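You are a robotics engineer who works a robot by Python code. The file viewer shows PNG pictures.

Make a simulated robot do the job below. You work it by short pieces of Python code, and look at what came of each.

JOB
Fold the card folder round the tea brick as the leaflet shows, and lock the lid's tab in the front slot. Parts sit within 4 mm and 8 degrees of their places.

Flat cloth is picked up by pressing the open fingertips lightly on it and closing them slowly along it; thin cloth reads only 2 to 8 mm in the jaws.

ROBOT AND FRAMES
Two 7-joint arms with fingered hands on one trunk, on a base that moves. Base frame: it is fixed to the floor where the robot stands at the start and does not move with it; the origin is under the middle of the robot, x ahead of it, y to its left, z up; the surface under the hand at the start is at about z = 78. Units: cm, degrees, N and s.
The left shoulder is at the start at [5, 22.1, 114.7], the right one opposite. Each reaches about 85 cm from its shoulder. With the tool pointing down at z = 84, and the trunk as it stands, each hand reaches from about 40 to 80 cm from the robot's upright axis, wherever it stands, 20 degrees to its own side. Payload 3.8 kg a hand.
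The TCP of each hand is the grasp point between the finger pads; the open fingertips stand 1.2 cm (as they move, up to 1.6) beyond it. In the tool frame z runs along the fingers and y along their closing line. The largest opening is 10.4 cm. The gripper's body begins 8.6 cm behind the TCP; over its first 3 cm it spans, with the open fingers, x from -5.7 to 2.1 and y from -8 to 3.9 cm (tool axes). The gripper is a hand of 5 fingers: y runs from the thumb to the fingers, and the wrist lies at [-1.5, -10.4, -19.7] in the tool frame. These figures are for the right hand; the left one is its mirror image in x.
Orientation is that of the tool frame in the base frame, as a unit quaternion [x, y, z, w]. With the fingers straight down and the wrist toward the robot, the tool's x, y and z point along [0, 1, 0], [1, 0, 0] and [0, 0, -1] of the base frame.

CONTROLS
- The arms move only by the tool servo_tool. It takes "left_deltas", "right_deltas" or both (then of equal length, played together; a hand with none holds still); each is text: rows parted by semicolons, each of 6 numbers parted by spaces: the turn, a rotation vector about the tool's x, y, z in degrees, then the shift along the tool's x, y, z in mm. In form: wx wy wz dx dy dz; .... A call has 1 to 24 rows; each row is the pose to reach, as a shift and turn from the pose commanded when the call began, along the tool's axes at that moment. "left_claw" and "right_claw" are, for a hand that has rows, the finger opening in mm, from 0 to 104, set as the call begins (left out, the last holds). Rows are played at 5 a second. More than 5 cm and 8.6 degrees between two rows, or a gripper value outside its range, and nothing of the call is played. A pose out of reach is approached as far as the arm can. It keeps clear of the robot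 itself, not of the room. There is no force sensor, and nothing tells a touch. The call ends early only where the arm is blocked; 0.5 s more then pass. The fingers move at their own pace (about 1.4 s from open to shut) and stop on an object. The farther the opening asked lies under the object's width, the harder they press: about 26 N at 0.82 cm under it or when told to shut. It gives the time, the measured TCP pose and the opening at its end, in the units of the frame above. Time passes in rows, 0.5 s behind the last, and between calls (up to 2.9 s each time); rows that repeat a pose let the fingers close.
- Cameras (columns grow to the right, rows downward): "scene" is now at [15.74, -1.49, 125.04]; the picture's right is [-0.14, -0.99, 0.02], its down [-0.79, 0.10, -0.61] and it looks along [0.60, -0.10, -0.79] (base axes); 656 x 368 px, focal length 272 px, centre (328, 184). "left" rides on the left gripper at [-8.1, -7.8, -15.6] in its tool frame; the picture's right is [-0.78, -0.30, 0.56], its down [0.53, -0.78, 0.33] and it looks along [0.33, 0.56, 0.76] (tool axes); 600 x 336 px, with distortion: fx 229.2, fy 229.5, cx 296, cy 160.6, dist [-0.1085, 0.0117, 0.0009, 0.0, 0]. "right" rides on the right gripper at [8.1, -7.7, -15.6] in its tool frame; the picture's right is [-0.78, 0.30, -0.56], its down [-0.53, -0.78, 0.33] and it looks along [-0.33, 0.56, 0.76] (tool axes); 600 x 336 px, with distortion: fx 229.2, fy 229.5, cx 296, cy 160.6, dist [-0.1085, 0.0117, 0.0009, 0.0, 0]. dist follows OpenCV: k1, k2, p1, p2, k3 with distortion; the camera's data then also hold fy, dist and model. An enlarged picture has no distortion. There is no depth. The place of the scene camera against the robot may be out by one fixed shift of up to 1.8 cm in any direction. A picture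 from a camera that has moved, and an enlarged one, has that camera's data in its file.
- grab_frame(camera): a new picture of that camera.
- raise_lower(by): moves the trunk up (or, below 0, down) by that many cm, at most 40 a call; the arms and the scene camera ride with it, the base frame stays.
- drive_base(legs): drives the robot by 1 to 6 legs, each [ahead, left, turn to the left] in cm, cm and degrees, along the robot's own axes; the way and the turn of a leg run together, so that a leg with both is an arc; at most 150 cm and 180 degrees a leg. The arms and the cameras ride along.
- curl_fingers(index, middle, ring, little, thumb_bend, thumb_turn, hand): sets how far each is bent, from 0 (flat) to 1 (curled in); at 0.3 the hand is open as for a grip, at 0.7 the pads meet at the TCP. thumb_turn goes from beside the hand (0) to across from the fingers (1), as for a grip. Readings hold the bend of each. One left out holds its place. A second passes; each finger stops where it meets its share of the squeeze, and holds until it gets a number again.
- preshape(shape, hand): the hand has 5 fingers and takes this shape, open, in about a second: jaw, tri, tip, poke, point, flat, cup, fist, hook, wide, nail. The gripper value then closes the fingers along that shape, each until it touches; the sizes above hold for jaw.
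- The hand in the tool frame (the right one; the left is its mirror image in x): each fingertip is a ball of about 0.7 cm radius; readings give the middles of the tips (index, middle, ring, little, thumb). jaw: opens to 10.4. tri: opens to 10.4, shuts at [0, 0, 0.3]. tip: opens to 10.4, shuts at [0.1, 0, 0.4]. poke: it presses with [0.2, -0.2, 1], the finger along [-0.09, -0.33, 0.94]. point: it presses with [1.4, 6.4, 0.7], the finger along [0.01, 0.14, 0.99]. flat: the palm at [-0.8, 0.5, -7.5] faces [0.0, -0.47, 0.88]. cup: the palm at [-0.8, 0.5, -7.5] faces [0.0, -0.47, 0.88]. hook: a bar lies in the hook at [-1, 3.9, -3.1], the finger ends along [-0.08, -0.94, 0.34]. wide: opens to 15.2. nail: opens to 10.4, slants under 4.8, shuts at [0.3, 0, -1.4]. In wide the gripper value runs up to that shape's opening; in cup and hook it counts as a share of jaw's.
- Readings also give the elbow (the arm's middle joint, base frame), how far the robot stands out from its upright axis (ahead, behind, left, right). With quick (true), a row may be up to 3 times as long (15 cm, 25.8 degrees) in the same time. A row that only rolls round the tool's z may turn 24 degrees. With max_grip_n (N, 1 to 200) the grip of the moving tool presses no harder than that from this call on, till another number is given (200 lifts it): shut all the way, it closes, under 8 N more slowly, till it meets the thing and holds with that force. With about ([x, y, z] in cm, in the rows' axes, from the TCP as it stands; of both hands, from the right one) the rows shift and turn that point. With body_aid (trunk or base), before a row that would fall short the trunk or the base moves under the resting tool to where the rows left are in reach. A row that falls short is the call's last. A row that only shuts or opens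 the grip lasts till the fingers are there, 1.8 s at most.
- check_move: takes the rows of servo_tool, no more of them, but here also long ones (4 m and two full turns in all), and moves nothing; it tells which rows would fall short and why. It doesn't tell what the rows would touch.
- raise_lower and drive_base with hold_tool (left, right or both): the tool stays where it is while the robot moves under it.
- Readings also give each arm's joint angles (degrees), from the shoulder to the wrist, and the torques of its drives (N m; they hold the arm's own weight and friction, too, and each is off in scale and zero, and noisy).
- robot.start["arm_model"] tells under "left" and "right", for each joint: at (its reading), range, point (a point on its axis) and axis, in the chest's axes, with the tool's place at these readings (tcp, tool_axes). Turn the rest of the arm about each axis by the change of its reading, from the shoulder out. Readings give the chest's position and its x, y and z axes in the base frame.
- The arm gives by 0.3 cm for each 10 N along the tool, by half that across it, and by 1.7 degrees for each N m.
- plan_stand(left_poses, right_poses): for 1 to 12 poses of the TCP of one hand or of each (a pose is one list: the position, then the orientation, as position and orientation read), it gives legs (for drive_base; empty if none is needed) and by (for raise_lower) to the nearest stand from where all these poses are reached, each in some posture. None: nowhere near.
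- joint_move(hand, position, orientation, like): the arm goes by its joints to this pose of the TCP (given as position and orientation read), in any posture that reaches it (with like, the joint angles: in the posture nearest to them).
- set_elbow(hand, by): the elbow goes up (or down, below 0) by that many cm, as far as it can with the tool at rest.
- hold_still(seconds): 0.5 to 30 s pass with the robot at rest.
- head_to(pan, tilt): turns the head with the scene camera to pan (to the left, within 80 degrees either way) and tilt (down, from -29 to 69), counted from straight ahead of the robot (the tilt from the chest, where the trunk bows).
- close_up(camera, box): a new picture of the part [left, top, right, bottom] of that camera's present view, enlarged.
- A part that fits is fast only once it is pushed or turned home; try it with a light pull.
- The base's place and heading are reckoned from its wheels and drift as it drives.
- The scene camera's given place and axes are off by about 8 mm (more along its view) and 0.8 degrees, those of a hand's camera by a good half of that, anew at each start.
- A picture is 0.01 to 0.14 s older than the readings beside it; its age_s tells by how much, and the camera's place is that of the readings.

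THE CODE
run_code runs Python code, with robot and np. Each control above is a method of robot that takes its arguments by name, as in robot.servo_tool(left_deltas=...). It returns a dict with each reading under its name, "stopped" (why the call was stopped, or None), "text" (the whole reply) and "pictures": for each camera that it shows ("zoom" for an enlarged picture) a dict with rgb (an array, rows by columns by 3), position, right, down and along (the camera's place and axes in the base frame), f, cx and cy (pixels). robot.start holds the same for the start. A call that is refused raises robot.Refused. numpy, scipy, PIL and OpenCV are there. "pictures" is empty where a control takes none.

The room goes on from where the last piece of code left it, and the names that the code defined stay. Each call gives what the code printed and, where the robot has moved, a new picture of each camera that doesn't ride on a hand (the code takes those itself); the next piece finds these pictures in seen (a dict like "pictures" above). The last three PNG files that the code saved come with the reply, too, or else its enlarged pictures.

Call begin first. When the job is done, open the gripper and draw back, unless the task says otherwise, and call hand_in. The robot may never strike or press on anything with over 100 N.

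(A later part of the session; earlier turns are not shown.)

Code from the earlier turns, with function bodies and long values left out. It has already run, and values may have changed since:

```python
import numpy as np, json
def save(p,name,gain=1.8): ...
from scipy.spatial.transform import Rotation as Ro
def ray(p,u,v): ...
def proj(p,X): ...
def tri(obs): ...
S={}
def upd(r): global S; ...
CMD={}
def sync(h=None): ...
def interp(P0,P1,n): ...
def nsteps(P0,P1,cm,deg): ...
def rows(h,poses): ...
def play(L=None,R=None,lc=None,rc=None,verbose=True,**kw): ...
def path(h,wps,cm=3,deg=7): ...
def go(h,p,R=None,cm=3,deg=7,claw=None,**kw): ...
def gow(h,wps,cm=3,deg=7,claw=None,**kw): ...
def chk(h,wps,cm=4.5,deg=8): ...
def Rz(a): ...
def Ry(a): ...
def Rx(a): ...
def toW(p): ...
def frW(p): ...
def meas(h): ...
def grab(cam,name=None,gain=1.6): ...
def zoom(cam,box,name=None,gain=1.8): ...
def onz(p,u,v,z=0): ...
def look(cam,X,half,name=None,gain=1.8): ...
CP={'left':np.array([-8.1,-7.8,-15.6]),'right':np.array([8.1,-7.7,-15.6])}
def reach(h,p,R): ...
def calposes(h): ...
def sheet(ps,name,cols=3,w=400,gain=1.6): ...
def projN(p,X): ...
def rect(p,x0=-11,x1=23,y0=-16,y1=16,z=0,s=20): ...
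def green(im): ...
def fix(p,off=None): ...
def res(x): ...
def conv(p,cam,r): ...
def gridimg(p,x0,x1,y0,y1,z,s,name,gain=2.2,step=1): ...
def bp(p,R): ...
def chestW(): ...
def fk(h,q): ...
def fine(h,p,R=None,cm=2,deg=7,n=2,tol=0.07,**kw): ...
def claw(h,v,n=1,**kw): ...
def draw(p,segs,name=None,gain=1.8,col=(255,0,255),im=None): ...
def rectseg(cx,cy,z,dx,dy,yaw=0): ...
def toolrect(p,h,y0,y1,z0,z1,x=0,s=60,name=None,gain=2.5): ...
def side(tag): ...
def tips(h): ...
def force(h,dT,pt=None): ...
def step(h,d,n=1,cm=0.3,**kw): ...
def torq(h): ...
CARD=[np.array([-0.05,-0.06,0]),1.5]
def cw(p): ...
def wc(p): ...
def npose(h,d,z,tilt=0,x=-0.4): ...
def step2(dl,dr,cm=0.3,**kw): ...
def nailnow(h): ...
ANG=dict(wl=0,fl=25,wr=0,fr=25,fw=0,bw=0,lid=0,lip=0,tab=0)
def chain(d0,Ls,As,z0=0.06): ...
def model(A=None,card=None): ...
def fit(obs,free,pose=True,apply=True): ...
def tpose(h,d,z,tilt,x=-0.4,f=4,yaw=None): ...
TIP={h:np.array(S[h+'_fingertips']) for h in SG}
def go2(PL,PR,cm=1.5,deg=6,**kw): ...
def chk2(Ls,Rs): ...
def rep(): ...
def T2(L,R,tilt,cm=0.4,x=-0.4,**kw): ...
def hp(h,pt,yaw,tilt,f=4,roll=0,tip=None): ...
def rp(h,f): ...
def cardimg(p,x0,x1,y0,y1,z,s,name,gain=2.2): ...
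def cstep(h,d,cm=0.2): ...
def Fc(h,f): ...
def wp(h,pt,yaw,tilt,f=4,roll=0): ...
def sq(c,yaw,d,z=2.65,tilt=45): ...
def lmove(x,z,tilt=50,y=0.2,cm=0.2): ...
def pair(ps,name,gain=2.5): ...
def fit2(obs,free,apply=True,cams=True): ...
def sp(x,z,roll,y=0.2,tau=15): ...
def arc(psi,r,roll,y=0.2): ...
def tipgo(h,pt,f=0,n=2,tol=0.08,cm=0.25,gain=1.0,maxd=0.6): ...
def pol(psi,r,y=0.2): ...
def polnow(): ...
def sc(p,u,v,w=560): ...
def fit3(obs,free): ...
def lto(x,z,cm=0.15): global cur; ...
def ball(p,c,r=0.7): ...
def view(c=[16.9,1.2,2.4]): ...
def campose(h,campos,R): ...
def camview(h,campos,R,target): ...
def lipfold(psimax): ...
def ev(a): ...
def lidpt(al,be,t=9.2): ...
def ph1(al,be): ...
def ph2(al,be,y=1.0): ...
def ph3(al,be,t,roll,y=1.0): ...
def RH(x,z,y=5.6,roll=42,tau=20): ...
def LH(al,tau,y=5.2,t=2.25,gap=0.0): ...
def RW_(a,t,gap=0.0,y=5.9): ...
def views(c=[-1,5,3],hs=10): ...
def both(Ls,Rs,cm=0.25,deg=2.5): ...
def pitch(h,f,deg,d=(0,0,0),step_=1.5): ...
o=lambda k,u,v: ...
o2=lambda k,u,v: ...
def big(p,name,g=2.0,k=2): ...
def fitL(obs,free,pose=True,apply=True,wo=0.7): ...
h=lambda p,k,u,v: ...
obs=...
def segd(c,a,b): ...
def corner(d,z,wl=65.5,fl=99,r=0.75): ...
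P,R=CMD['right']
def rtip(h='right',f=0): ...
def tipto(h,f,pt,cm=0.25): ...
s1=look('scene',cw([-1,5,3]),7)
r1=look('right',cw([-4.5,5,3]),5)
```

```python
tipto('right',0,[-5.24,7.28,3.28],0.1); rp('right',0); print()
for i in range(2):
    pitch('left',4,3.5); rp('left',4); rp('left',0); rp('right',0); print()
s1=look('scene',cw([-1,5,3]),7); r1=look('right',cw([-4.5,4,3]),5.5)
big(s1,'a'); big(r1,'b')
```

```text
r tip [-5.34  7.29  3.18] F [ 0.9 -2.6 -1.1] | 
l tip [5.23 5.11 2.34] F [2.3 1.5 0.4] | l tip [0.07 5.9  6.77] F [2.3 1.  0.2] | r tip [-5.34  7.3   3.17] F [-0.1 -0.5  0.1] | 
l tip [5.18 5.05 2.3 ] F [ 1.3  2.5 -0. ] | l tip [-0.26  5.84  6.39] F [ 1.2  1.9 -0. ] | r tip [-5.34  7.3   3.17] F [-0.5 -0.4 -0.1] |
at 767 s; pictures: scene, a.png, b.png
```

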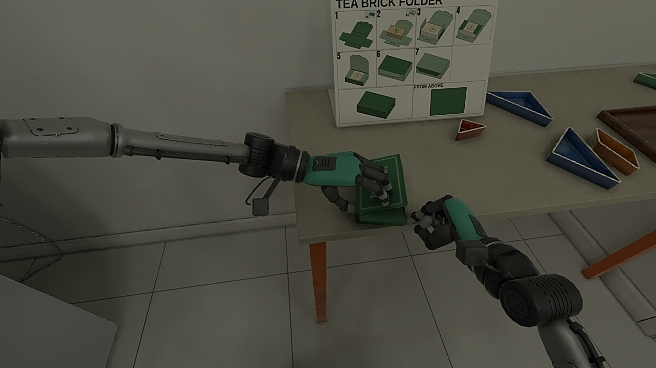

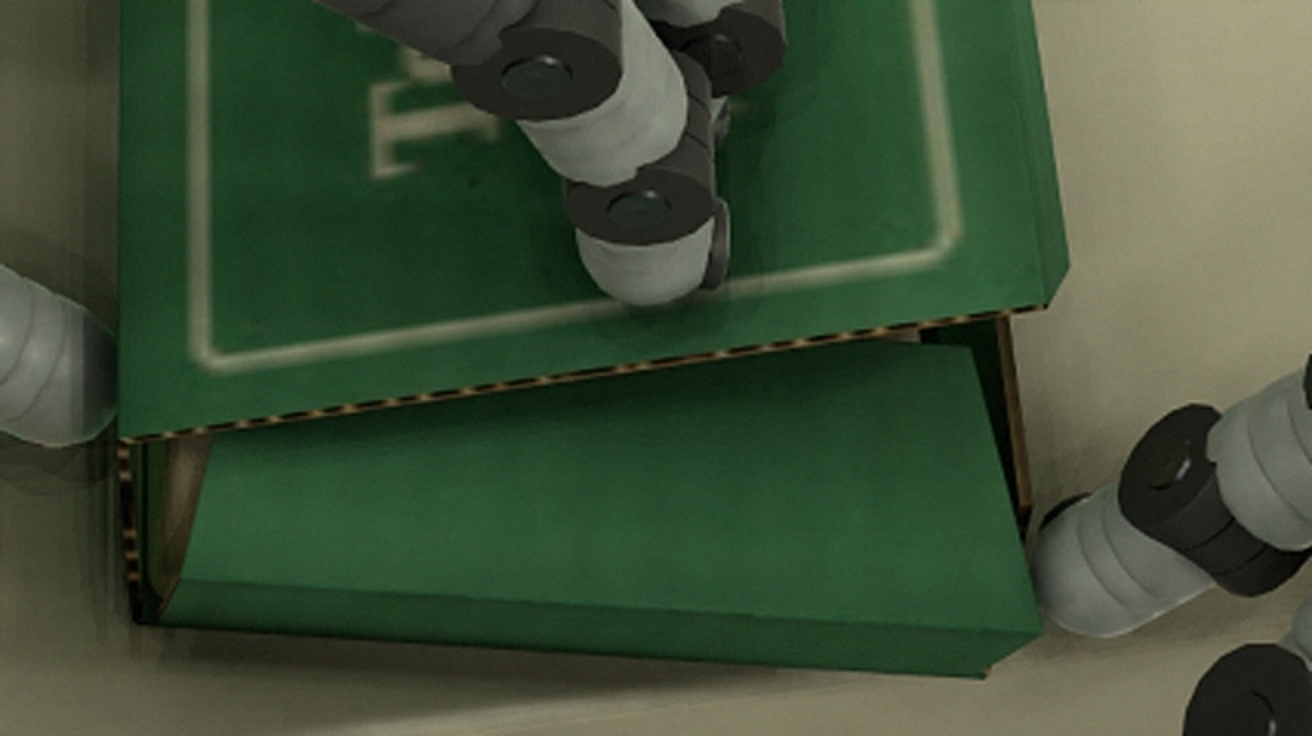

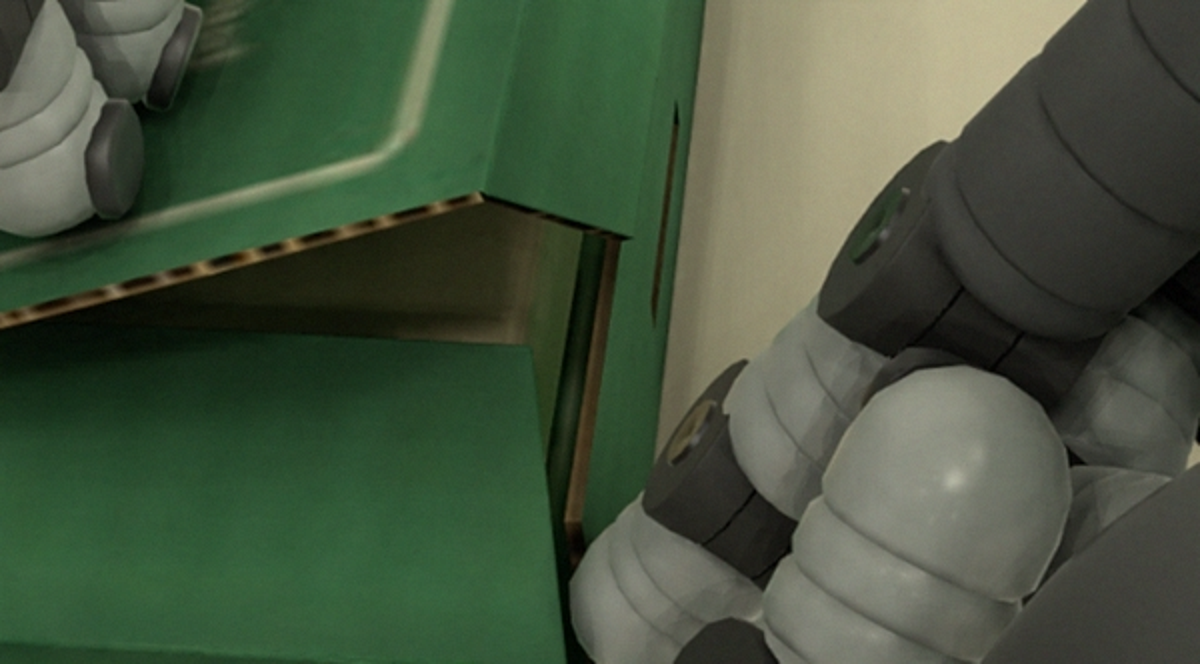

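```python
for i in range(2):
    cstep('left',[-0.22,0,0],0.11); rp('left',4); rp('right',0); print()
s1=look('scene',cw([-1,5,3]),7); r1=look('right',cw([-4.5,4,3]),5.5)
big(s1,'a'); big(r1,'b')
```

```text
l tip [5.02 5.16 2.09] F [2.1 1.6 0.4] | r tip [-5.33  7.29  3.17] F [-0.1 -1.3 -0.7] | 
l tip [4.82 5.19 2.27] F [ 3.   2.2 -0.6] | r tip [-5.38  7.3   3.17] F [-1.2 -1.3 -0.6] |
at 769 s; pictures: scene, a.png, b.png
```

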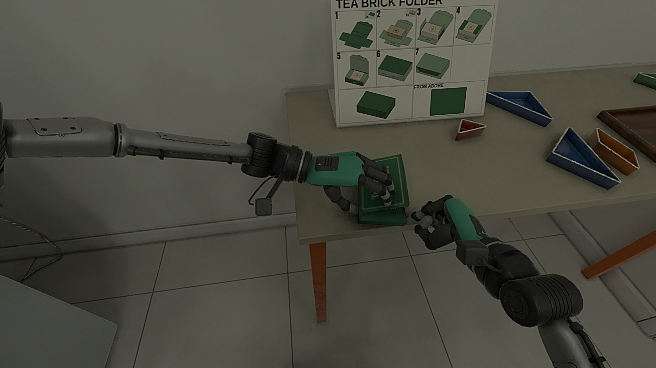

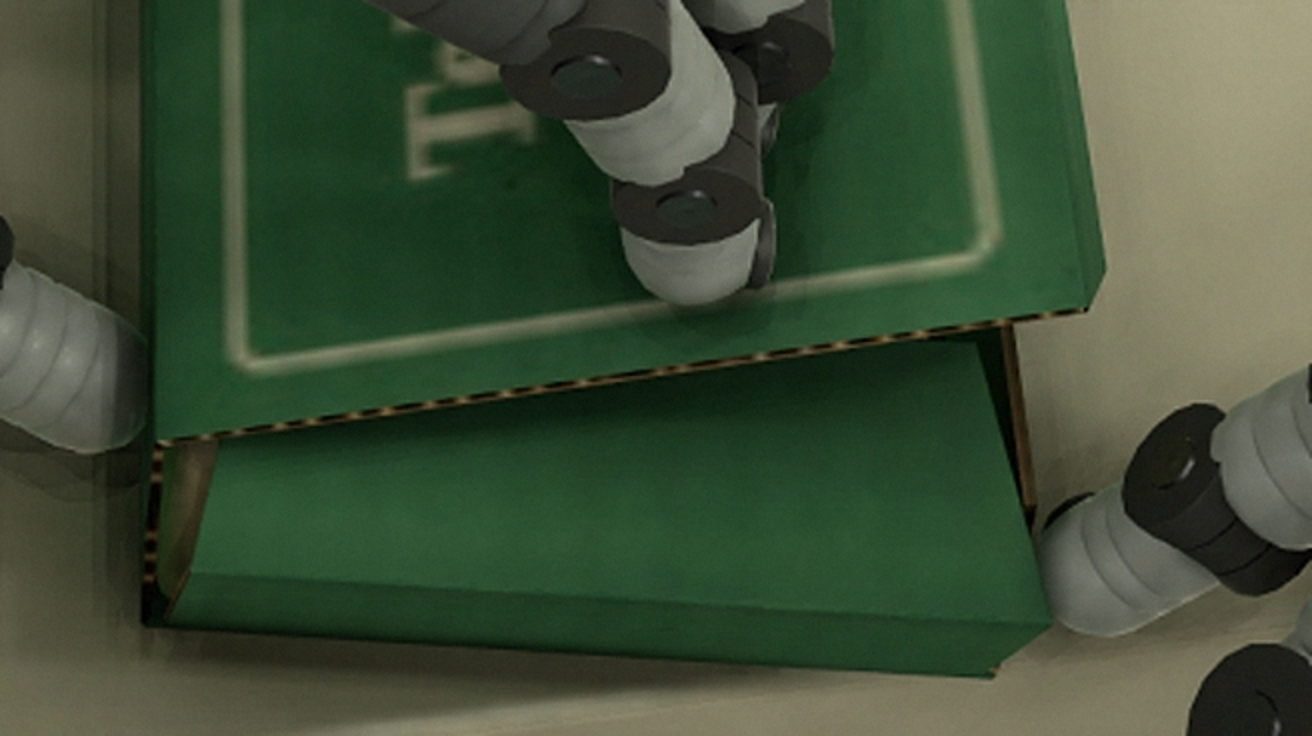

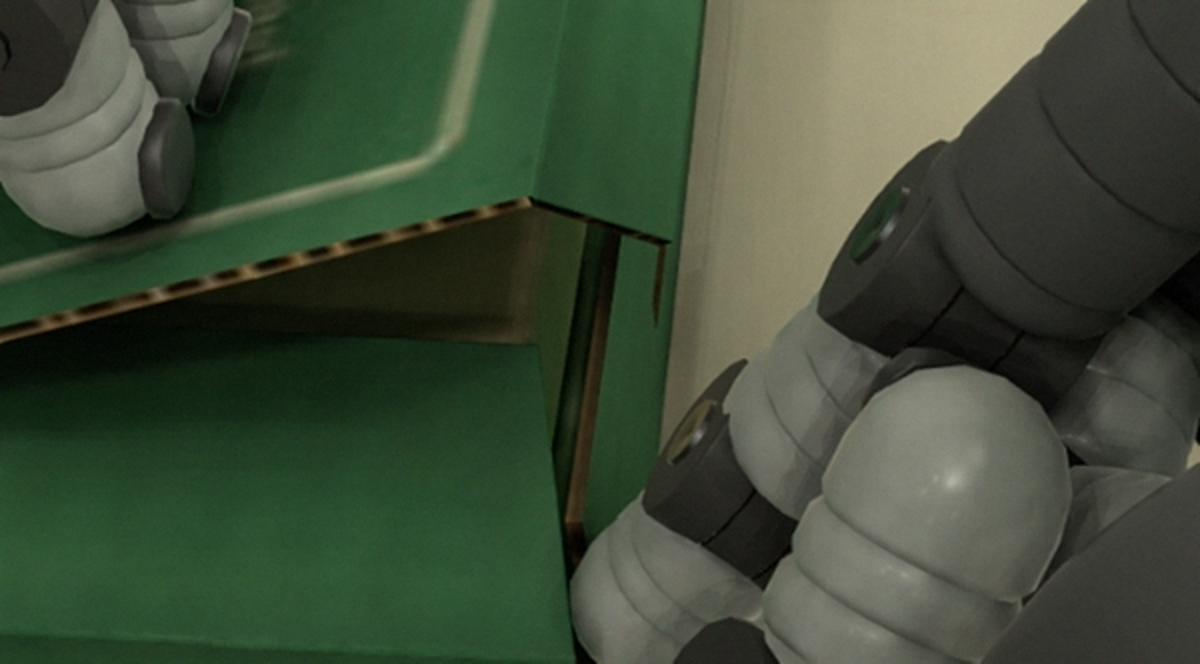

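```python
obs=[h(s1,'lf2',977,343),h(s1,'lf1',1049,624),h(s1,'lf0',993,677),h(s1,'lb1',189,572),h(s1,'lb0',167,626),h(s1,'Bl0',145,625),h(s1,'Bl1',158,445),h(s1,'Bl2',1087,311),h(s1,'Bl3',1107,268),
 h(s1,('fwl','fwr'),1007,330),h(s1,'fwl',1030,508),
 h(r1,'lf2',537,346),h(r1,'Bl2',530,202),h(r1,'Bl3',670,242),h(r1,('fwl','fwr'),612,245),h(r1,'fwl',574,522),h(r1,('lf1','lf2'),573,630),h(r1,('fl0','fr0'),661,440),h(r1,('fl0','fr0'),704,20)]
fitL(obs,['wl','fl','fw','bw','lid','lip'])
for e in (20,18,16,14,12,10):
    A=dict(ANG); A['lid']=180-e-A['bw']; K,_=model(A); print(e,{k:np.round(wc(K[k]),2) for k in ['fwl','Bl3','Bl6']})
```

```text
card [array([-0.38, -1.04,  0.  ]), np.float64(86.29292133296198)] {'wl': 68.0, 'fl': 98.7, 'fw': 95.9, 'bw': 86.4, 'lid': 72.9, 'lip': 86.0} off [ 0.02 -0.07 -0.03  0.02] 
res [ 0.02  0.01  0.05  0.01 -0.19  0.    0.05 -0.01 -0.01 -0.    0.08 -0.    0.04 -0.01 -0.04 -0.02 -0.01  0.05 -0.01  0.    0.    0.05 -0.01 -0.02
 -0.04  0.02  0.02  0.02 -0.01  0.02  0.01 -0.05 -0.01]
20 {'fwl': array([-4.53,  6.76,  3.33]), 'Bl3': array([-5.23,  4.78,  4.63]), 'Bl6': array([-4.51,  1.3 ,  4.33])}
18 {'fwl': array([-4.53,  6.76,  3.33]), 'Bl3': array([-5.26,  4.78,  4.3 ]), 'Bl6': array([-4.53,  1.3 ,  4.02])}
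16 {'fwl': array([-4.53,  6.76,  3.33]), 'Bl3': array([-5.28,  4.78,  3.96]), 'Bl6': array([-4.54,  1.3 ,  3.71])}
14 {'fwl': array([-4.53,  6.76,  3.33]), 'Bl3': array([-5.29,  4.78,  3.63]), 'Bl6': array([-4.55,  1.3 ,  3.4 ])}
12 {'fwl': array([-4.53,  6.76,  3.33]), 'Bl3': array([-5.29,  4.78,  3.29]), 'Bl6': array([-4.54,  1.3 ,  3.09])}
10 {'fwl': array([-4.53,  6.76,  3.33]), 'Bl3': array([-5.28,  4.78,  2.96]), 'Bl6': array([-4.52,  1.3 ,  2.78])}
at 769 s; pictures: none, as the robot has not moved
```

```python
for i in range(2):
    cstep('left',[-0.15,0,0],0.08); rp('left',4); rp('right',0); print()
pitch('left',4,3); rp('left',4); rp('left',0); rp('right',0); print()
s1=look('scene',cw([-1,5,3]),7); r1=look('right',cw([-4.5,4,3]),5.5)
big(s1,'a'); big(r1,'b')
```

```text
l tip [4.76 5.07 2.22] F [ 4.4  2.8 -0.2] | r tip [-5.31  7.42  3.11] F [-2.7 -0.2 -0.1] | 
l tip [4.69 5.07 2.15] F [5.4 2.  2. ] | r tip [-5.24  7.34  3.06] F [-2.6 -2.9 -1.7] | 
l tip [4.51 4.97 2.39] F [ 3.8  1.5 -1.4] | l tip [-1.14  5.84  6.19] F [ 3.7  1.  -1.3] | r tip [-5.1   7.37  3.13] F [-1.7 -2.4 -1.6] |
at 771 s; pictures: scene, a.png, b.png
```

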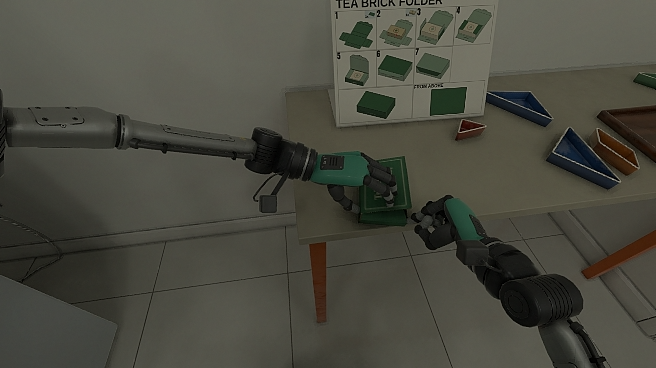

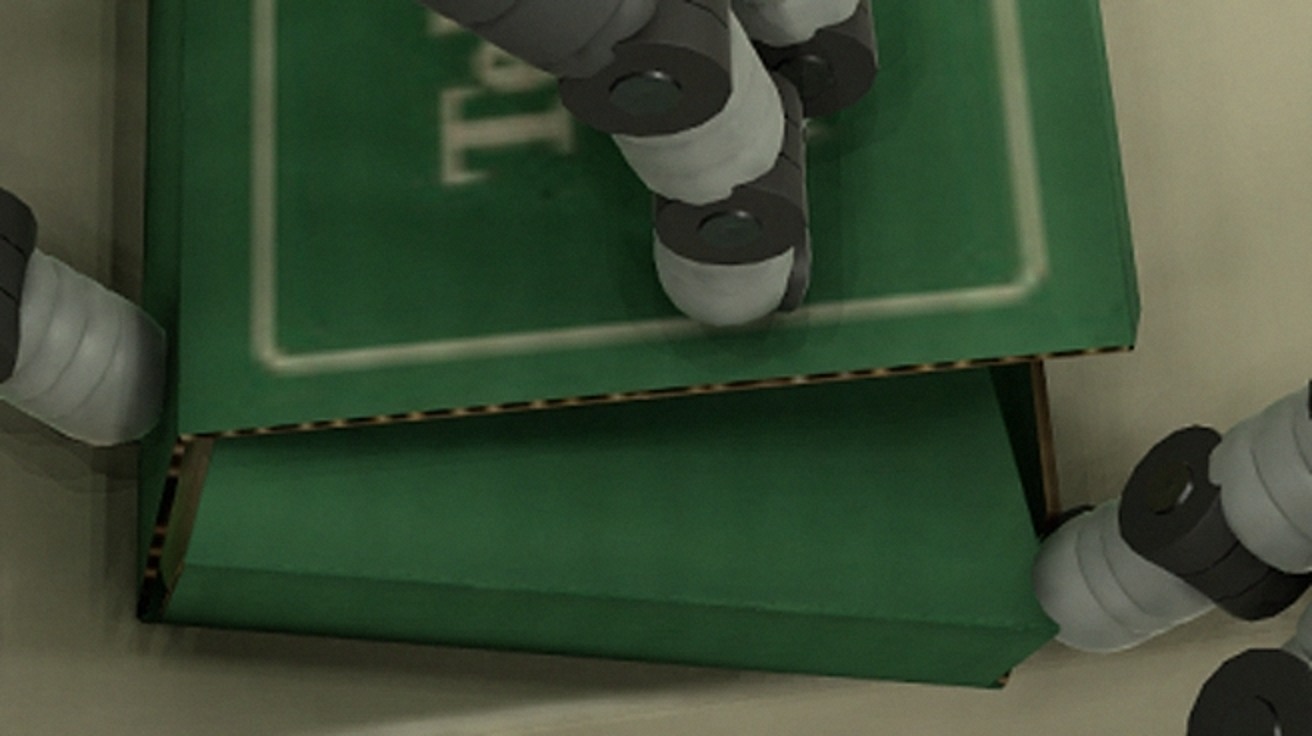

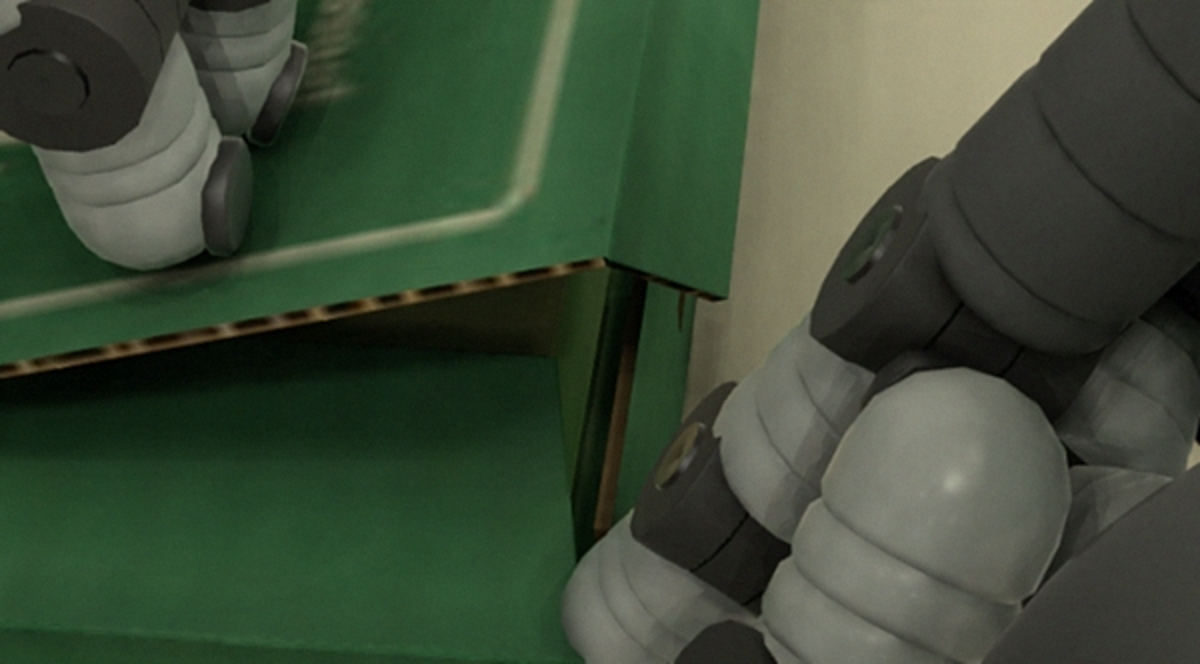

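```python
obs=[h(s1,'lf1',1059,629),h(s1,'lf0',1003,687),h(s1,'lb1',185,564),h(s1,'lb0',163,622),h(s1,'Bl0',140,620),h(s1,'Bl1',182,438),h(s1,'Bl2',1133,348),h(s1,'Bl3',1139,305),
 h(s1,('fwl','fwr'),1037,370),h(s1,'fwl',1052,514),
 h(r1,'lf2',555,357),h(r1,'Bl2',606,262),h(r1,'Bl3',727,299),h(r1,('fwl','fwr'),628,360),h(r1,'fwl',602,529),h(r1,('fl0','fr0'),684,410),h(r1,('Bl3','Br3'),759,10)]
fitL(obs,['wl','fl','fw','bw','lid','lip'])
print('elev',180-ANG['bw']-ANG['lid'])
for e in (18,16,14,12,10):
    A=dict(ANG); A['lid']=180-e-A['bw']; K,_=model(A); print(e,{k:np.round(wc(K[k]),2) for k in ['fwl','Bl3','Bl6']})
rp('right',0); print(rtip(), S['right_fingertips'][0], TIP['right'][0])
```

```text
card [array([-0.38, -1.31,  0.  ]), np.float64(85.27939693974795)] {'wl': 68.3, 'fl': 100.8, 'fw': 93.9, 'bw': 90.8, 'lid': 71.8, 'lip': 86.3} off [ 0.02 -0.08 -0.04  0.03] 
res [ 0.04  0.02 -0.19 -0.01  0.05 -0.01 -0.   -0.01  0.1   0.    0.04 -0.   -0.03 -0.03  0.01  0.06 -0.02  0.01  0.01  0.06 -0.01 -0.01 -0.03 -0.
  0.01  0.01 -0.    0.02 -0.04  0.01]
elev 17.42982703343543
18 {'fwl': array([-4.65,  6.76,  3.34]), 'Bl3': array([-5.52,  4.78,  4.3 ]), 'Bl6': array([-4.79,  1.3 ,  4.03])}
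16 {'fwl': array([-4.65,  6.76,  3.34]), 'Bl3': array([-5.54,  4.78,  3.97]), 'Bl6': array([-4.8 ,  1.3 ,  3.72])}
14 {'fwl': array([-4.65,  6.76,  3.34]), 'Bl3': array([-5.55,  4.78,  3.63]), 'Bl6': array([-4.8 ,  1.3 ,  3.41])}
12 {'fwl': array([-4.65,  6.76,  3.34]), 'Bl3': array([-5.54,  4.78,  3.3 ]), 'Bl6': array([-4.79,  1.3 ,  3.1 ])}
10 {'fwl': array([-4.65,  6.76,  3.34]), 'Bl3': array([-5.53,  4.78,  2.96]), 'Bl6': array([-4.77,  1.3 ,  2.79])}
r tip [-4.96  7.3   3.13] F [-1.7 -2.5 -1.6] | [-5.04  7.25  3.28] [0.35, -0.05, 0.35] [ 0.31 -0.04  0.31]
at 771 s; pictures: none, as the robot has not moved
```

```python
for i in range(3):
    pitch('left',4,2.5); rp('left',4); rp('left',0); rp('right',0); print()
    if Fc('left',0)[2]>4: break
s1=look('scene',cw([-1,5,3]),7); r1=look('right',cw([-4.5,3,3]),5.5)
big(s1,'a'); big(r1,'b')
```

```text
l tip [4.81 5.14 2.43] F [ 2.6  1.5 -2. ] | l tip [-1.08  5.87  6.02] F [ 2.3  1.  -1.8] | r tip [-5.09  7.24  3.04] F [-1.3 -1.  -0.6] | 
l tip [4.81 5.24 2.48] F [3.  1.9 0.2] | l tip [-1.23  5.98  5.79] F [3.  1.4 0.1] | r tip [-5.01  7.    3.11] F [-2.7  1.4  0.8] | 
l tip [4.92 5.19 2.28] F [1.9 2.3 0.1] | l tip [-1.3   5.9   5.39] F [1.6 1.7 0. ] | r tip [-5.2   7.1   3.15] F [-1.3 -2.5 -1.4] |
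at 774 s; pictures: scene, a.png, b.png
```

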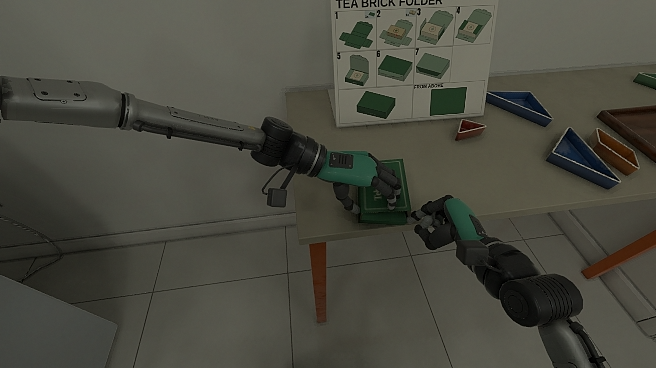

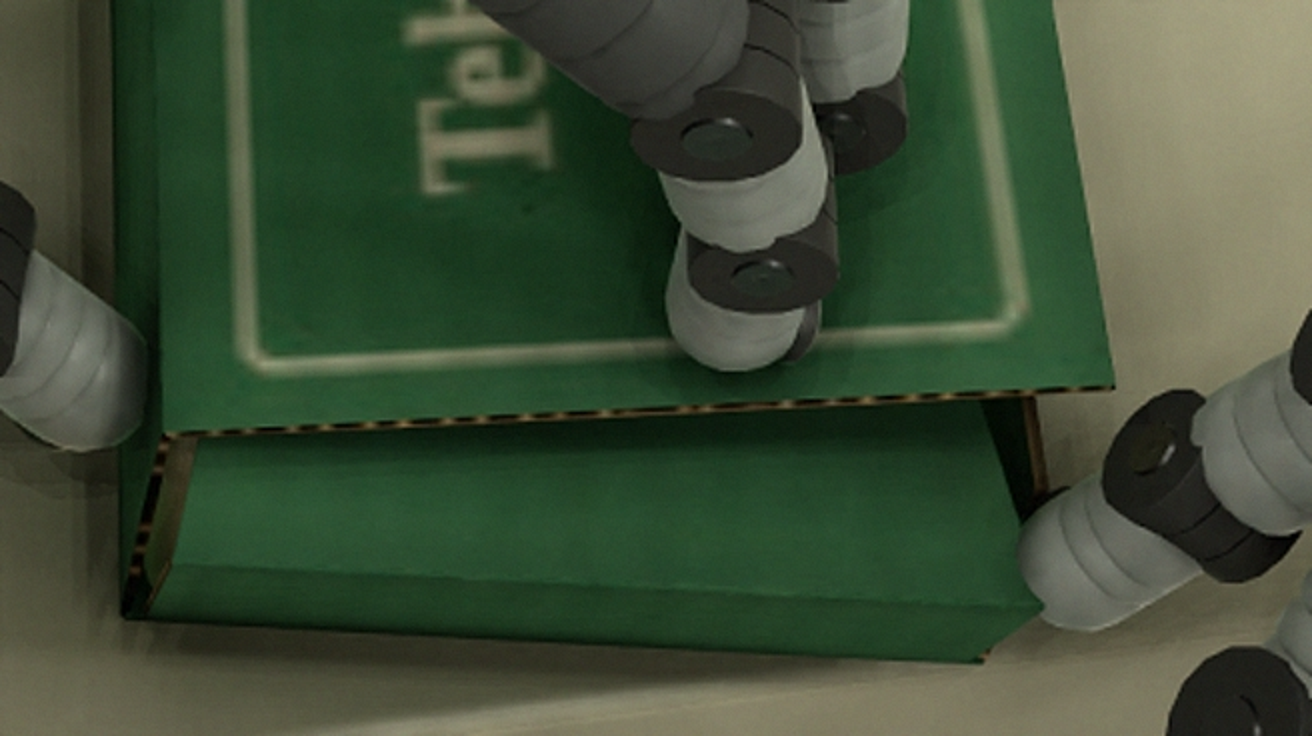

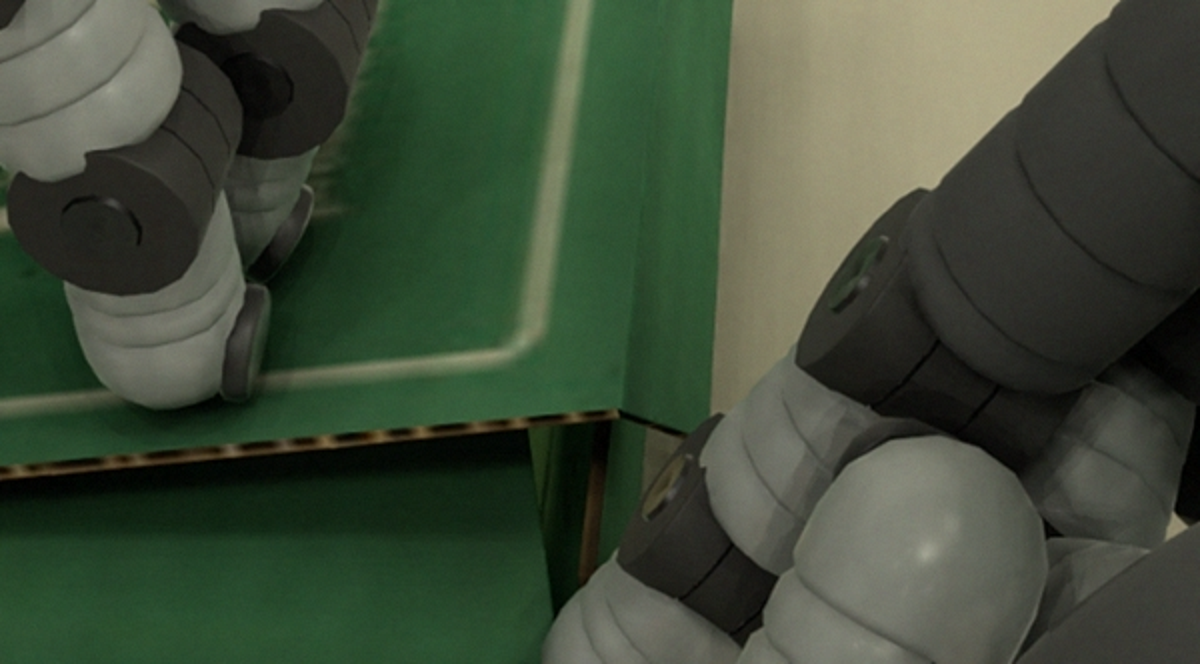

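```python
pitch('left',4,2.5); rp('left',4); rp('left',0); rp('right',0); print()
cstep('right',[-0.6,0.1,0.1],0.15); rp('right',0); cstep('right',[-2.5,0,0.3],0.6); rp('right',0); print(); rp('left',0)
s1=look('scene',cw([-1,5,3]),7); r1=look('right',cw([-4.5,1.5,2.5]),6)
big(s1,'a'); big(r1,'b')
```

```text
l tip [4.89 5.22 2.34] F [ 1.2  3.3 -0.3] | l tip [-1.44  5.99  5.16] F [ 0.7  2.7 -0.3] | r tip [-5.05  7.26  3.05] F [-1.3 -2.  -0.9] | 
r tip [-5.63  7.5   3.26] F [ 0.9 -2.1 -0.8] | r tip [-8.17  7.4   3.51] F [ 2.3 -2.5 -1.3] | 
l tip [-1.45  5.98  5.16] F [1.2 2.6 0.3] |
at 778 s; pictures: scene, a.png, b.png
```

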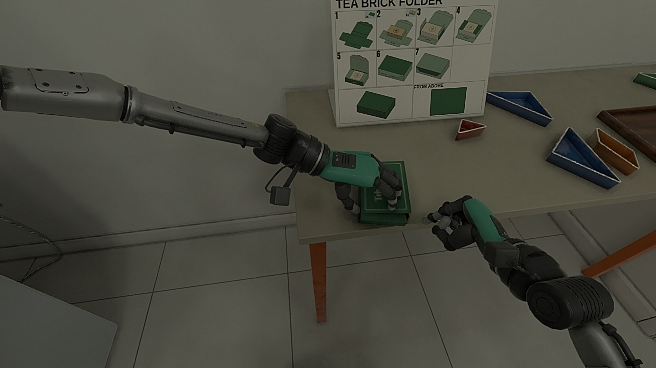

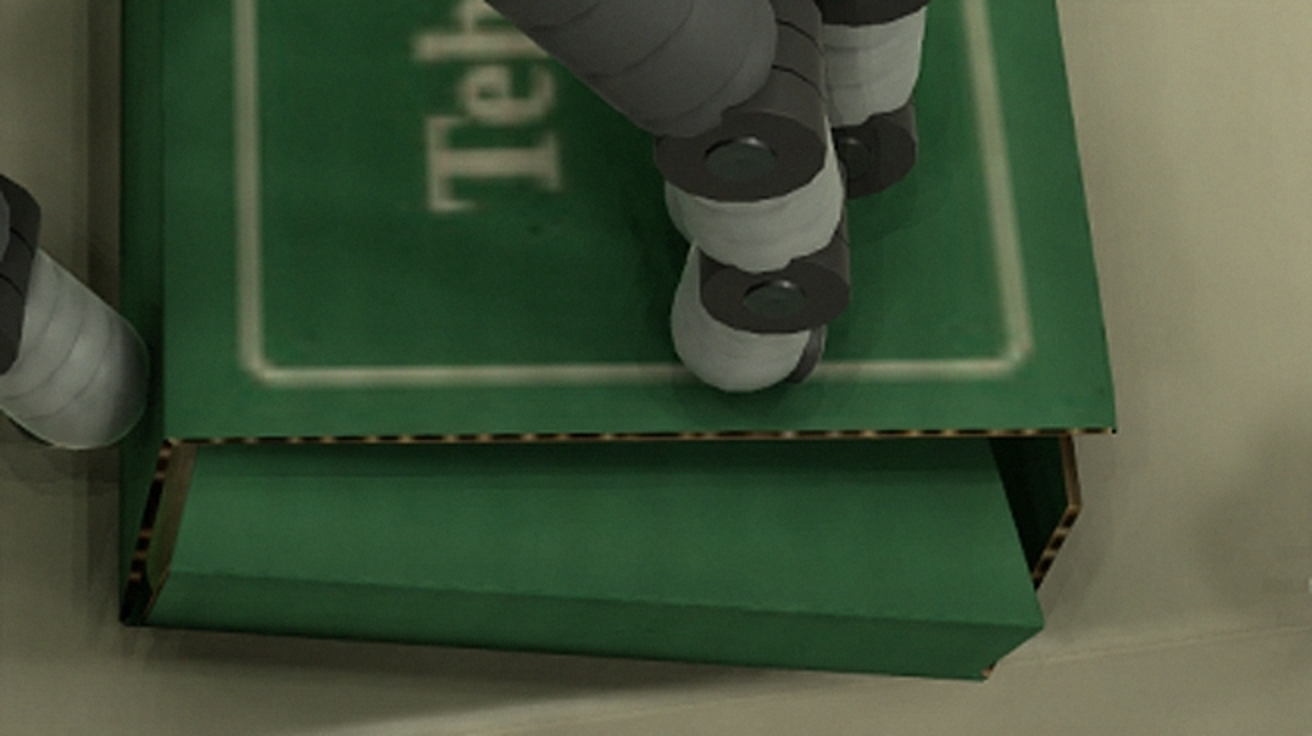

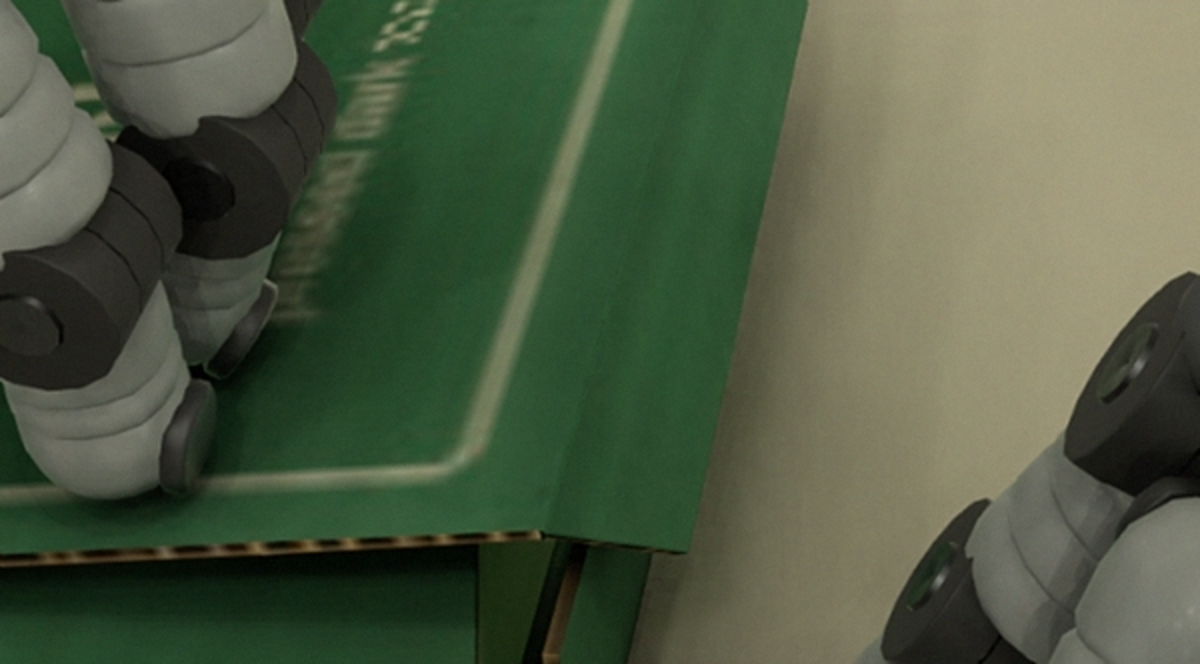

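```python
P,R=CMD['right']; print(wc(P),np.round((Rz(-CARD[1])*R).as_matrix(),2)); print(S['right_joint angles']); print({k:S[k] for k in S if 'elbow' in k})
```

```text
[-8.57  7.42  3.73] [[ 0.79 -0.22  0.58]
 [-0.01 -0.94 -0.35]
 [ 0.62  0.27 -0.74]]
[-23.2, 22.1, 5.5, 131.0, 31.7, -34.5, 32.7]
{'left_elbow': [43.52, 53.17, 115.44], 'right_elbow': [-9.56, 1.49, 90.42]}
at 778 s; pictures: none, as the robot has not moved
```

```python
cstep('right',[-2.0,0,0.0],0.6)
ims=[]
for i in range(4):
    pitch('left',4,2.0,d=(0.03,0,0)); rp('left',4); rp('left',0); print()
    ims.append(look('right',cw([-4.5,3.5,2.5]),5))
    if Fc('left',0)[2]>4: break
pair(ims,'b',2.0)
s1=look('scene',cw([-1,5,3]),7); big(s1,'a')
```

```text
l tip [4.85 5.34 2.28] F [1.3 3.9 0.2] | l tip [-1.61  6.04  4.88] F [0.8 3.2 0.2] | 
l tip [4.79 5.14 2.29] F [1.7 4.  1. ] | l tip [-1.72  5.97  4.66] F [1.2 3.1 0.8] | 
l tip [4.99 5.3  2.34] F [-0.4  3.5  0.5] | l tip [-1.72  5.96  4.54] F [-0.9  2.9  0.4] | 
l tip [5.09 5.28 2.58] F [-0.5  4.3  2.7] | l tip [-1.7   5.94  4.52] F [-0.9  3.6  2.3] |
at 783 s; pictures: scene, b.png, a.png
```

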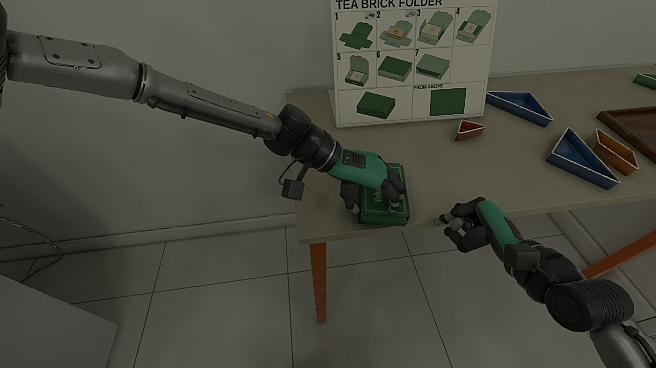

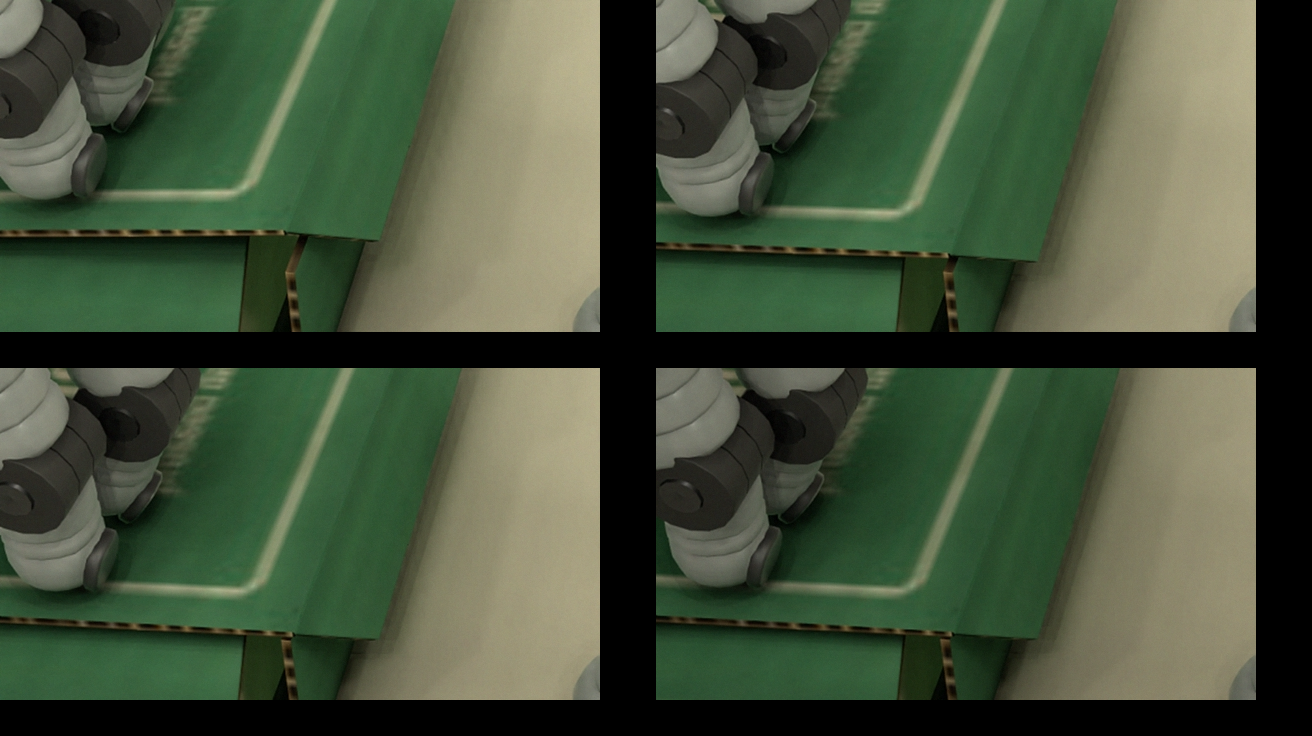

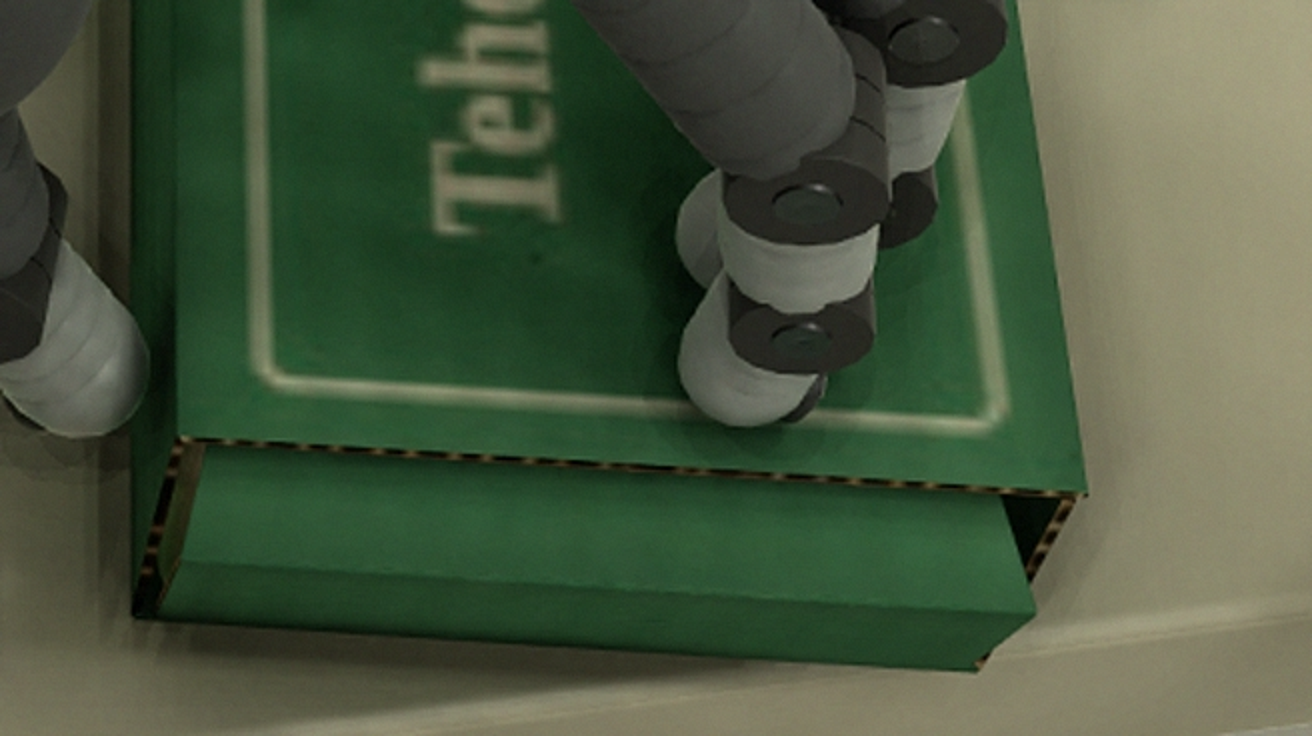

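```python
r1=ims[-1]
obs=[h(s1,'lf1',1035,614),h(s1,'lf0',977,671),h(s1,'lb1',181,561),h(s1,'lb0',157,618),h(s1,'Bl0',134,616),h(s1,'Bl1',179,440),h(s1,'Bl2',1086,494),
 h(s1,('fl0','fwl'),1070,503),h(s1,('fl0','fwl'),1033,578),
 (r1,'Bl2',294,265),(r1,'Bl3',379,270),(r1,('fl0','fwl'),291,277),(r1,('fl0','fwl'),295,327),(r1,('Bl3','Br3'),463,5),(r1,('fl0','fr0'),345,325)]
fitL(obs,['wl','fw','bw','lid','lip'])
K,_=model(); print({k:np.round(wc(K[k]),2) for k in ['fwl','Bl2','Bl3','Bl6','sl0','sl1']})
for tau,pt in ((45,(-13,3,4)),(50,(-12,4,4)),(40,(-14,0,4))):
    P,R=RH(pt[0],pt[2],pt[1],38,tau); r=chk('right',[(P,R)]); print(tau,pt,'cam',np.round(wc(P+R.apply(CP['right'])),1),'wrist',np.round(wc(P+R.apply([-1.5,-10.4,-19.7])),1),r['text'][:250])
```

```text
card [array([-0.38, -1.42,  0.  ]), np.float64(85.87495150534646)] {'wl': 69.0, 'fw': 87.1, 'bw': 90.9, 'lid': 88.6, 'lip': 76.8} off [-0.12 -0.06  0.09  0.07] 
res [ 0.06  0.03 -0.15  0.04  0.05 -0.03  0.01  0.    0.11  0.01  0.02 -0.02 -0.02  0.    0.01 -0.02  0.01 -0.03 -0.    0.02 -0.02  0.04  0.   -0.07]
{'fwl': array([-5.04,  6.76,  3.35]), 'Bl2': array([-5.14,  6.74,  3.6 ]), 'Bl3': array([-5.67,  4.78,  1.44]), 'Bl6': array([-4.91,  1.3 ,  1.26]), 'sl0': array([-4.92,  1.83,  1.04]), 'sl1': array([-4.94,  1.83,  1.44])}
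45 (-13, 3, 4) cam [-10.5  19.7  13.4] wrist [-18.6  24.5   8.3] every row is in reach
right fingertips at the last pose, as now bent (base frame): [[45.5, -1.9, 81.9], [41.0, -3.6, 83.7], [39.8, -4.8, 83.0], [39.0, -5.7, 82.5], [41.9, -2.4, 84.3]]
50 (-12, 4, 4) cam [-8.5 21.1 12.2] wrist [-16.5  26.    6.8] every row is in reach
right fingertips at the last pose, as now bent (base frame): [[44.9, -0.6, 81.9], [40.2, -2.1, 83.4], [39.0, -3.2, 82.6], [38.1, -4.1, 82.1], [41.1, -0.9, 84.1]]
40 (-14, 0, 4) cam [-12.3  16.1  14.5] wrist [-20.8  20.8   9.7] every row is in reach
right fingertips at the last pose, as now bent (base frame): [[48.1, -3.7, 81.9], [43.8, -5.7, 83.9], [42.6, -6.9, 83.3], [41.8, -7.9, 82.8], [44.7, -4.5, 84.5]]
at 783 s; pictures: scene
```

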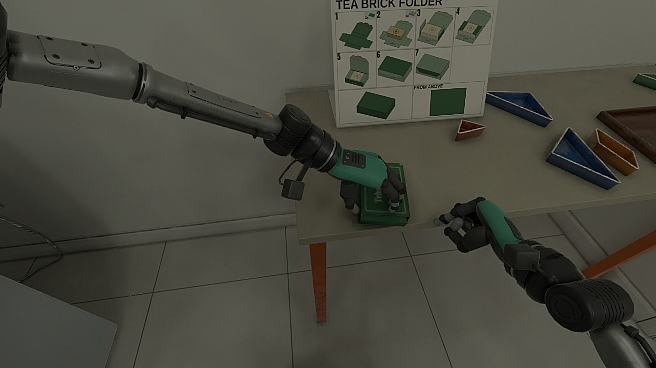

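```python
def campose2(h,cam_c,tgt_c,off,roll):
    sg=1 if h=='right' else -1
    al=np.array([-0.33*sg,0.56,0.76]); lf=np.array([0.78*sg,-0.30,0.56]); d=np.cos(np.radians(off))*al+np.sin(np.radians(off))*lf; d/=np.linalg.norm(d)
    t=-np.array(CP[h]); s=t-(t@d)*d; s/=np.linalg.norm(s)
    D=np.array(tgt_c,float)-cam_c; D/=np.linalg.norm(D); up=np.array([0,0,1.])-D[2]*D; up/=np.linalg.norm(up); rt=np.cross(D,up)*sg
    Sd=np.cos(np.radians(roll))*rt+np.sin(np.radians(roll))*up
    R=Rz(CARD[1])*Ro.from_matrix(np.c_[D,Sd,np.cross(D,Sd)]@np.c_[d,s,np.cross(d,s)].T)
    return cw(cam_c)-R.apply(CP[h]),R
for cam in ([-7.5,17,2.0],[-8,20,2.0]):
  for off in (25,38):
    for roll in (20,35,50):
        P,R=campose2('right',np.array(cam),[-5.2,1.5,1.3],off,roll); r=chk('right',[(P,R)])
        print(cam,off,roll,'tcp',np.round(wc(P),1),'wrist',np.round(wc(P+R.apply([-1.5,-10.4,-19.7])),1),'rot %.0f'%np.degrees((CMD['right'][1].inv()*R).magnitude()),r['text'][:110].replace('\n',' '))
```

```text
[-7.5, 17, 2.0] 25 20 tcp [-13.1  -1.2   4.2] wrist [-17.6  20.6   3.3] rot 66 every row is in reach right fingertips at the last pose, as now bent (base frame): [[49.8, -3.0, 81.9], [45.1,
[-7.5, 17, 2.0] 25 35 tcp [-12.   -1.2   6.2] wrist [-17.   20.6   5.7] rot 78 every row is in reach right fingertips at the last pose, as now bent (base frame): [[50.1, -2.0, 83.8], [45.4,
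[-7.5, 17, 2.0] 25 50 tcp [-10.5  -1.    7.9] wrist [-15.8  20.7   7.9] rot 91 every row is in reach right fingertips at the last pose, as now bent (base frame): [[50.4, -0.6, 85.5], [45.7,
[-7.5, 17, 2.0] 38 20 tcp [-16.6   0.4   5.5] wrist [-16.8  22.4   1.4] rot 68 every row is in reach right fingertips at the last pose, as now bent (base frame): [[47.3, -5.9, 83.2], [42.3,
[-7.5, 17, 2.0] 38 35 tcp [-15.1   0.5   8.3] wrist [-16.8  22.3   3.6] rot 79 every row is in reach right fingertips at the last pose, as now bent (base frame): [[47.6, -4.5, 85.9], [42.7,
[-7.5, 17, 2.0] 38 50 tcp [-13.    0.7  10.6] wrist [-16.1  22.3   5.7] rot 91 every row is in reach right fingertips at the last pose, as now bent (base frame): [[48.0, -2.4, 88.2], [43.1,
[-8, 20, 2.0] 25 20 tcp [-13.5   1.8   4.3] wrist [-18.1  23.6   3.3] rot 66 every row is in reach right fingertips at the last pose, as now bent (base frame): [[46.8, -2.5, 82.0], [42.0,
[-8, 20, 2.0] 25 35 tcp [-12.5   1.9   6.4] wrist [-17.5  23.6   5.7] rot 78 every row is in reach right fingertips at the last pose, as now bent (base frame): [[47.1, -1.5, 83.9], [42.3,
[-8, 20, 2.0] 25 50 tcp [-10.9   2.    8. ] wrist [-16.3  23.7   7.8] rot 91 every row is in reach right fingertips at the last pose, as now bent (base frame): [[47.3, -0.1, 85.6], [42.7,
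[-8, 20, 2.0] 38 20 tcp [-17.    3.4   5.6] wrist [-17.3  25.4   1.3] rot 68 every row is in reach right fingertips at the last pose, as now bent (base frame): [[44.3, -5.4, 83.3], [39.3,
[-8, 20, 2.0] 38 35 tcp [-15.6   3.6   8.4] wrist [-17.3  25.3   3.5] rot 79 every row is in reach right fingertips at the last pose, as now bent (base frame): [[44.6, -4.0, 86.1], [39.6,
[-8, 20, 2.0] 38 50 tcp [-13.4   3.8  10.7] wrist [-16.7  25.3   5.6] rot 91 every row is in reach right fingertips at the last pose, as now bent (base frame): [[45.0, -2.0, 88.3], [40.1,
at 783 s; pictures: scene
```

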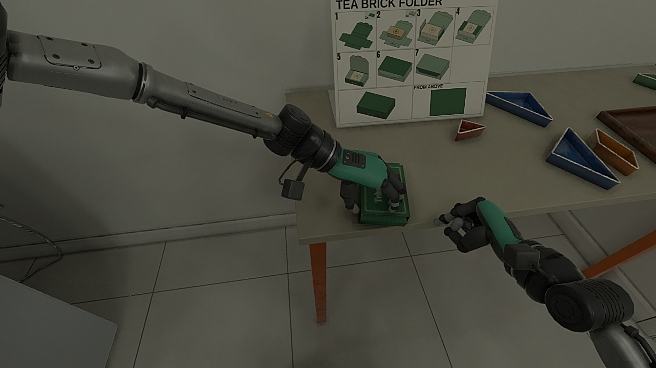

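```python
P,R=campose2('right',np.array([-7.5,17,2.0]),[-5.2,1.5,1.3],38,35)
go('right',cw([-14,4,9.5]),cm=2,verbose=False); go('right',P+[0,0,1],R,cm=2,deg=6,verbose=False); go('right',P,R)
r1=look('right',cw([-5,2,1.8]),3.5); r2=look('right',cw([-1,5,1.8]),8); big(r1,'a',2.5); big(r2,'b',2.5); rp('left',0); print(wc(r1['position']))
```

```text
right at [ -2.1  -16.64   8.16] err [-0.1  -0.2  -0.12] rot 0.5 open 0.0
l tip [-1.69  5.92  4.45] F [-0.6  4.1  3.2] | [-7.54 16.99  1.93]
at 789 s; pictures: scene, a.png, b.png
```

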